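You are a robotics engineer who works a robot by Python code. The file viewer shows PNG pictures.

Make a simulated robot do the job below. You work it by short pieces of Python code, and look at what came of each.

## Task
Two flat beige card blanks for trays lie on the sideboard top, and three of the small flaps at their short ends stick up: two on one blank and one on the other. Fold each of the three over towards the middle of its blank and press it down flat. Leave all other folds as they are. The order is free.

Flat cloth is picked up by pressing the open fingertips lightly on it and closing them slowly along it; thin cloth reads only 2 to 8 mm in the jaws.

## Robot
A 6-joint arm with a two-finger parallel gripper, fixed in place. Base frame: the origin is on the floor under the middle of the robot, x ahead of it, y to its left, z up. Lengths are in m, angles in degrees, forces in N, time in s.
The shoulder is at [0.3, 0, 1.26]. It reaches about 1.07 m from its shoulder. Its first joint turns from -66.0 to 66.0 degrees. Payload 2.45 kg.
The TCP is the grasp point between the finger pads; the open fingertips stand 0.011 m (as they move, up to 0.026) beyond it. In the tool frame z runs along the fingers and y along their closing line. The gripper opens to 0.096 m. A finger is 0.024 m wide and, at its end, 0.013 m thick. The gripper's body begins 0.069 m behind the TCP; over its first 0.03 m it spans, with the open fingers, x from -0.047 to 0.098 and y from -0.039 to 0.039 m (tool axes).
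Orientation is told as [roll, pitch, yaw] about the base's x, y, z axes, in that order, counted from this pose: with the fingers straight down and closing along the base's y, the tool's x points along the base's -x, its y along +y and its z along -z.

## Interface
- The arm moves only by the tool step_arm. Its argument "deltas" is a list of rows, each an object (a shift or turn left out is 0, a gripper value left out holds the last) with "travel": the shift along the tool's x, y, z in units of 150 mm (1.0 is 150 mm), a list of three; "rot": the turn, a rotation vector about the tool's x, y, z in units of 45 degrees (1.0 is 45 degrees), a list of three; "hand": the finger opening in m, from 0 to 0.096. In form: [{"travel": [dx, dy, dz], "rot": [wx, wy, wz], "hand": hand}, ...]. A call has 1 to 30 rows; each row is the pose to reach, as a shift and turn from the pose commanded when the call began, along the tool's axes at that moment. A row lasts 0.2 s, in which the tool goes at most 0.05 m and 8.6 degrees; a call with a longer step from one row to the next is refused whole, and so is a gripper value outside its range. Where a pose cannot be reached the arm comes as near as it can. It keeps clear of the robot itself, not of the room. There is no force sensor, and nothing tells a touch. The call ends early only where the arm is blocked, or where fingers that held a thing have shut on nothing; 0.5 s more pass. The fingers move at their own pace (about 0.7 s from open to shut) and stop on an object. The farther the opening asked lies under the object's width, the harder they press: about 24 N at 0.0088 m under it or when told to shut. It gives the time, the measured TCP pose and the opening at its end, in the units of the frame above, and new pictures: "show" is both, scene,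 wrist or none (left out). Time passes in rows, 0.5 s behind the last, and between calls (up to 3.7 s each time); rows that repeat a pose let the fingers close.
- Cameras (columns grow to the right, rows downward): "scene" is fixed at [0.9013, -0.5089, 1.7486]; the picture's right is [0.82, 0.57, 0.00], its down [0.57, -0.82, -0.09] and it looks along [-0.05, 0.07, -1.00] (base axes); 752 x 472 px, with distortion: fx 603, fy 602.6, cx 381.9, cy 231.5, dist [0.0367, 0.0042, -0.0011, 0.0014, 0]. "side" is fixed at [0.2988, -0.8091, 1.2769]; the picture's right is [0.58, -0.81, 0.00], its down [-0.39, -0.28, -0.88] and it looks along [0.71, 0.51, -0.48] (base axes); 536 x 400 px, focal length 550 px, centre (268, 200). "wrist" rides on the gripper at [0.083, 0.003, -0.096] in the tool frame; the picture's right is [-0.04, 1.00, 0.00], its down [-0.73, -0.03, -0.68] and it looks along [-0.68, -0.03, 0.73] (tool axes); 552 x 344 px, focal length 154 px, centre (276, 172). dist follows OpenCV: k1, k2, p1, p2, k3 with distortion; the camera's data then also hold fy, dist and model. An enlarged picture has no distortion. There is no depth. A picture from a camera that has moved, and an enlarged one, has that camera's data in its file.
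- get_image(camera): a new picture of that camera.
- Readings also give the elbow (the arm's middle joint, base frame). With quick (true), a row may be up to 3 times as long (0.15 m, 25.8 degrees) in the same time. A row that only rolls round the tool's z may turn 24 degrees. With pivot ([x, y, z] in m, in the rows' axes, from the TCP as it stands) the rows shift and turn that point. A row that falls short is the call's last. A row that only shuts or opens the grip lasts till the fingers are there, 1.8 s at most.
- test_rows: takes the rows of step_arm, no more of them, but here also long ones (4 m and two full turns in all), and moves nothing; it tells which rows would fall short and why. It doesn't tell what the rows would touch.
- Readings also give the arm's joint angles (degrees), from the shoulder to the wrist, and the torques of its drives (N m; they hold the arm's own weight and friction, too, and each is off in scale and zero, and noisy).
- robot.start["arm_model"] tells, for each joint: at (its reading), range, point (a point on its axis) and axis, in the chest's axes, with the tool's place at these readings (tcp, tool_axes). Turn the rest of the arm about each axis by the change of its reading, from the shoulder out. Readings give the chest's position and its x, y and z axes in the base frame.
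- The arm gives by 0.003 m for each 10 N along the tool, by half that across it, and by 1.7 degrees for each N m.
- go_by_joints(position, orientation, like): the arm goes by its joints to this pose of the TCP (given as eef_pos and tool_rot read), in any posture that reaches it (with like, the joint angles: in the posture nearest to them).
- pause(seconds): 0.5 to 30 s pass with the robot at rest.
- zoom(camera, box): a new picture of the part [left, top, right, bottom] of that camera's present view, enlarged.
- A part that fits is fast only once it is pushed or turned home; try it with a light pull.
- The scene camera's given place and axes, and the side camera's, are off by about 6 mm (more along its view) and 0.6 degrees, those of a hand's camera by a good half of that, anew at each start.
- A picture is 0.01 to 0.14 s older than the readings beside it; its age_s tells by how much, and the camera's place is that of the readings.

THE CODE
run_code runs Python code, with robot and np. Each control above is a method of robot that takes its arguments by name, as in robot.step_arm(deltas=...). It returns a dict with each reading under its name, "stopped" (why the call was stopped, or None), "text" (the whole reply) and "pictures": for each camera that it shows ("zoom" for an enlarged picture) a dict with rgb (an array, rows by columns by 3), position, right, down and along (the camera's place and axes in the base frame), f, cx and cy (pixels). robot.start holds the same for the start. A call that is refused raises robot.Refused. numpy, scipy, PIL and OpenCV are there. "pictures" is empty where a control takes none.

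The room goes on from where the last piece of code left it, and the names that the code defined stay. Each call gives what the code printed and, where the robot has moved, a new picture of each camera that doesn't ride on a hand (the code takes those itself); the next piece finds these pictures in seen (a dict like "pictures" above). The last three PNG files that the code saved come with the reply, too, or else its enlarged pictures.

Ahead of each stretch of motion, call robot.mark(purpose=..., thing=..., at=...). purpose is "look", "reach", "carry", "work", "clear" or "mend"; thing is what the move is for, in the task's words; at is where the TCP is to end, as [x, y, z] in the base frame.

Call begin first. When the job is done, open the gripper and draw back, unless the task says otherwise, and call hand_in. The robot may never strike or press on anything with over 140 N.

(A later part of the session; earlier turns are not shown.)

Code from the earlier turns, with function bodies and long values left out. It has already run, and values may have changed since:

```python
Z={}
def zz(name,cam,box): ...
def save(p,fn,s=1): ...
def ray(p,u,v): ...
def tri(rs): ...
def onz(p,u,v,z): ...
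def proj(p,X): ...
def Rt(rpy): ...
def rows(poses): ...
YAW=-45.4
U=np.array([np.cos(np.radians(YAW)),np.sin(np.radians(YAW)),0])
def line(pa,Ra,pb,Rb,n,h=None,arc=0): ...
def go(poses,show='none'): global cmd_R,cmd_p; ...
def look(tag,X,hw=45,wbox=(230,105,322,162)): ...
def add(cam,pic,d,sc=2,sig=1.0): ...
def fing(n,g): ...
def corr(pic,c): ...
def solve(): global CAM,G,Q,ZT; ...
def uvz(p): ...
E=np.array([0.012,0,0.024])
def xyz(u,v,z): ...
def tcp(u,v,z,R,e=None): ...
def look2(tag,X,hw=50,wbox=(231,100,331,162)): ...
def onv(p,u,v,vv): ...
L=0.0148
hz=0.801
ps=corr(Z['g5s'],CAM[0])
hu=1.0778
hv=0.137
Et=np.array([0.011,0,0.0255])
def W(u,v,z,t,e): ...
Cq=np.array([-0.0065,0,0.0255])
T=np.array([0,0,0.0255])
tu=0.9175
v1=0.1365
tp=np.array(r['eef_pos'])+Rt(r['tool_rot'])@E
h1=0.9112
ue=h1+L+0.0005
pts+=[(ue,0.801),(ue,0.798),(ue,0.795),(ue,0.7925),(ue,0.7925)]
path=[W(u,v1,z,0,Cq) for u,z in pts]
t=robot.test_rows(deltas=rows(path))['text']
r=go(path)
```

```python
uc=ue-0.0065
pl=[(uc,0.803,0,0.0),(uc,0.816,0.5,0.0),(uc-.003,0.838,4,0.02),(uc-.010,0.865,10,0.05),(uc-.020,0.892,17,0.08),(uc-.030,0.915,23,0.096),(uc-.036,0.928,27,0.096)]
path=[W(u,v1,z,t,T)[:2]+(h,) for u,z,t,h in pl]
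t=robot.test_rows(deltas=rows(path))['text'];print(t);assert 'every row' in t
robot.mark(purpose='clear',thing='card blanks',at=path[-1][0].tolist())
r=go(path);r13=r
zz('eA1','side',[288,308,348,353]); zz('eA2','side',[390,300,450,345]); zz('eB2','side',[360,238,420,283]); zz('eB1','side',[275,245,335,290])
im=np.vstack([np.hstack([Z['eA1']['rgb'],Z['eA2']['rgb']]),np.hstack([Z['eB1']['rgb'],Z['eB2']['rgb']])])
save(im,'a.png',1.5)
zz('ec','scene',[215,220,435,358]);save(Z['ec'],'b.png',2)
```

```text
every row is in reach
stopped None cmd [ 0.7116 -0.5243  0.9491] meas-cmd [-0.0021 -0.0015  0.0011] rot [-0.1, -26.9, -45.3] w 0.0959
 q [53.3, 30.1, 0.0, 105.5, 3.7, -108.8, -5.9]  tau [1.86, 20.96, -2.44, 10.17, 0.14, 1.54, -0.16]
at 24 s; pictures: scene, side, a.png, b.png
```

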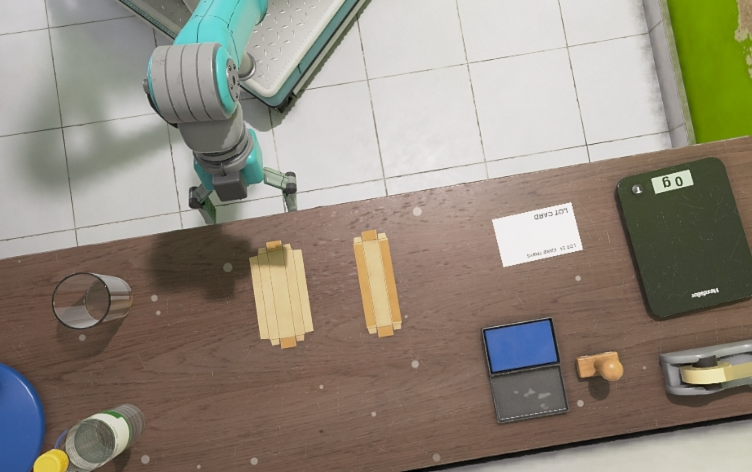

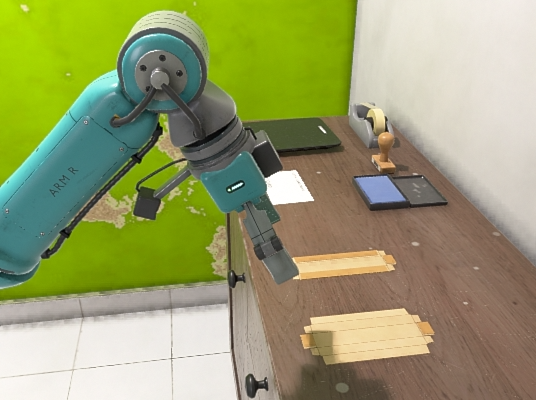

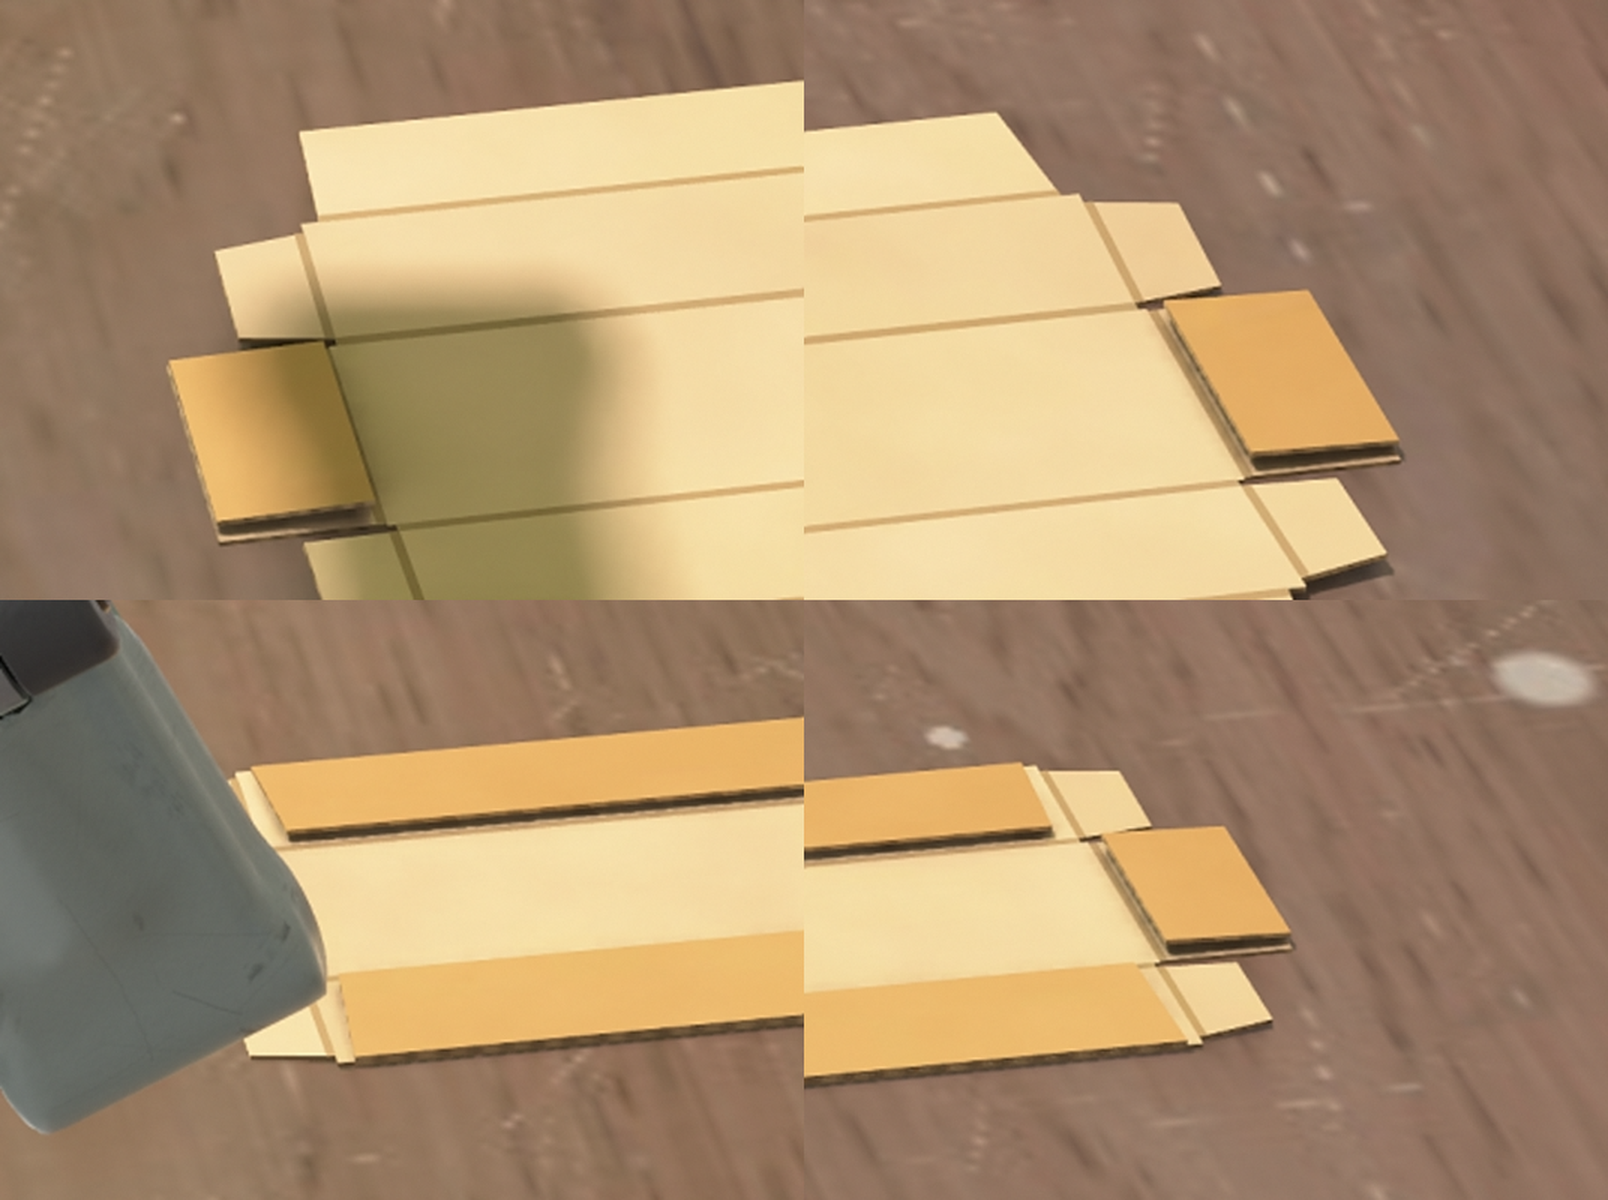

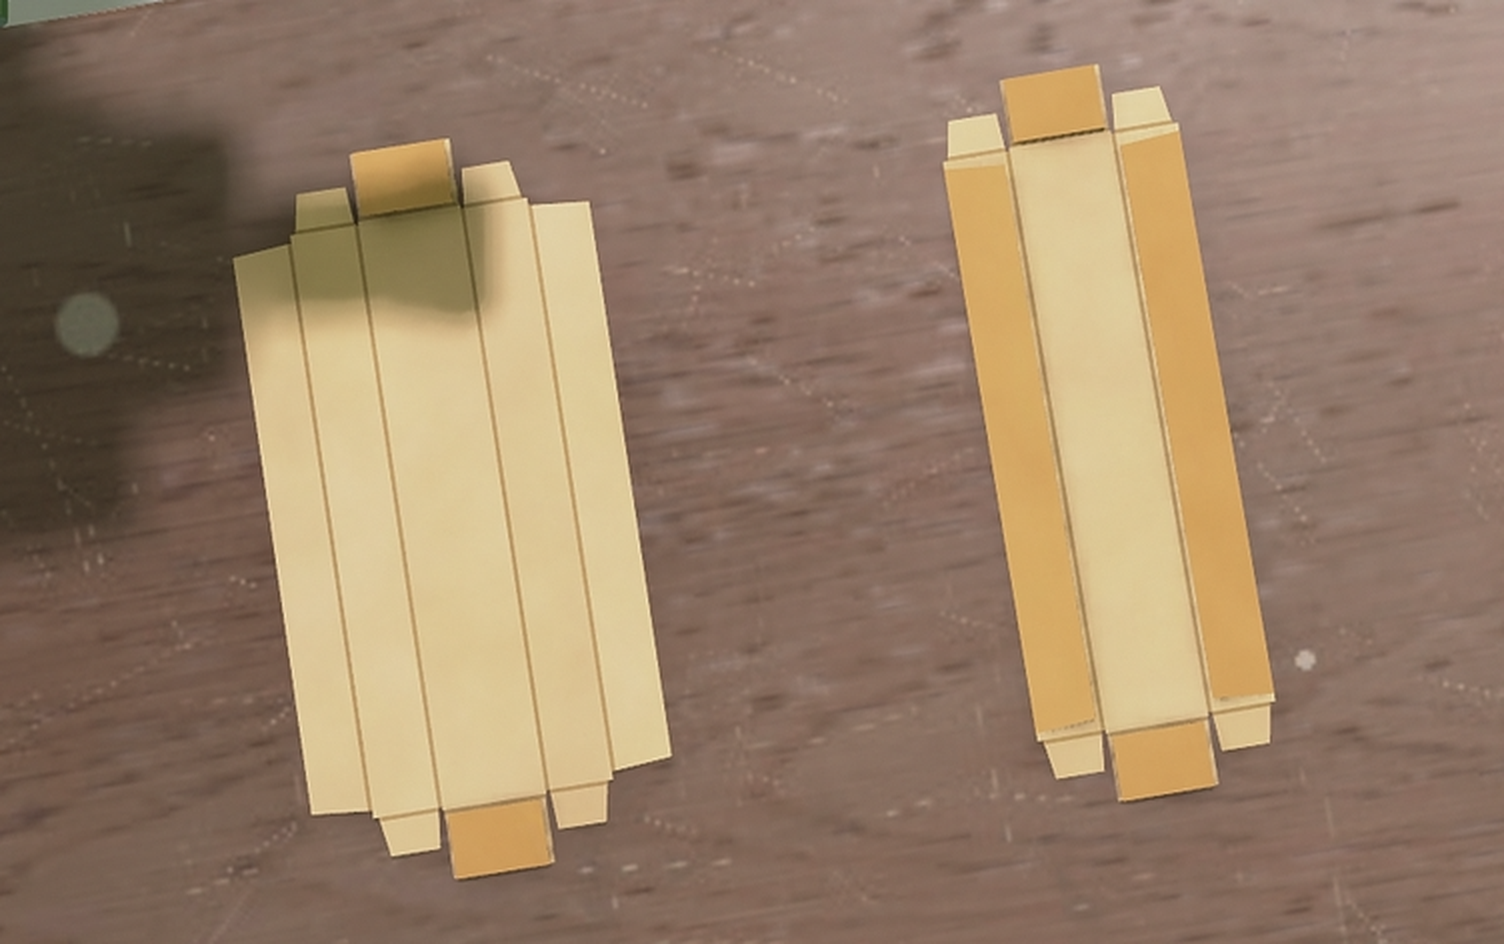

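Request:
hand_in()

```text
Handed in.
```

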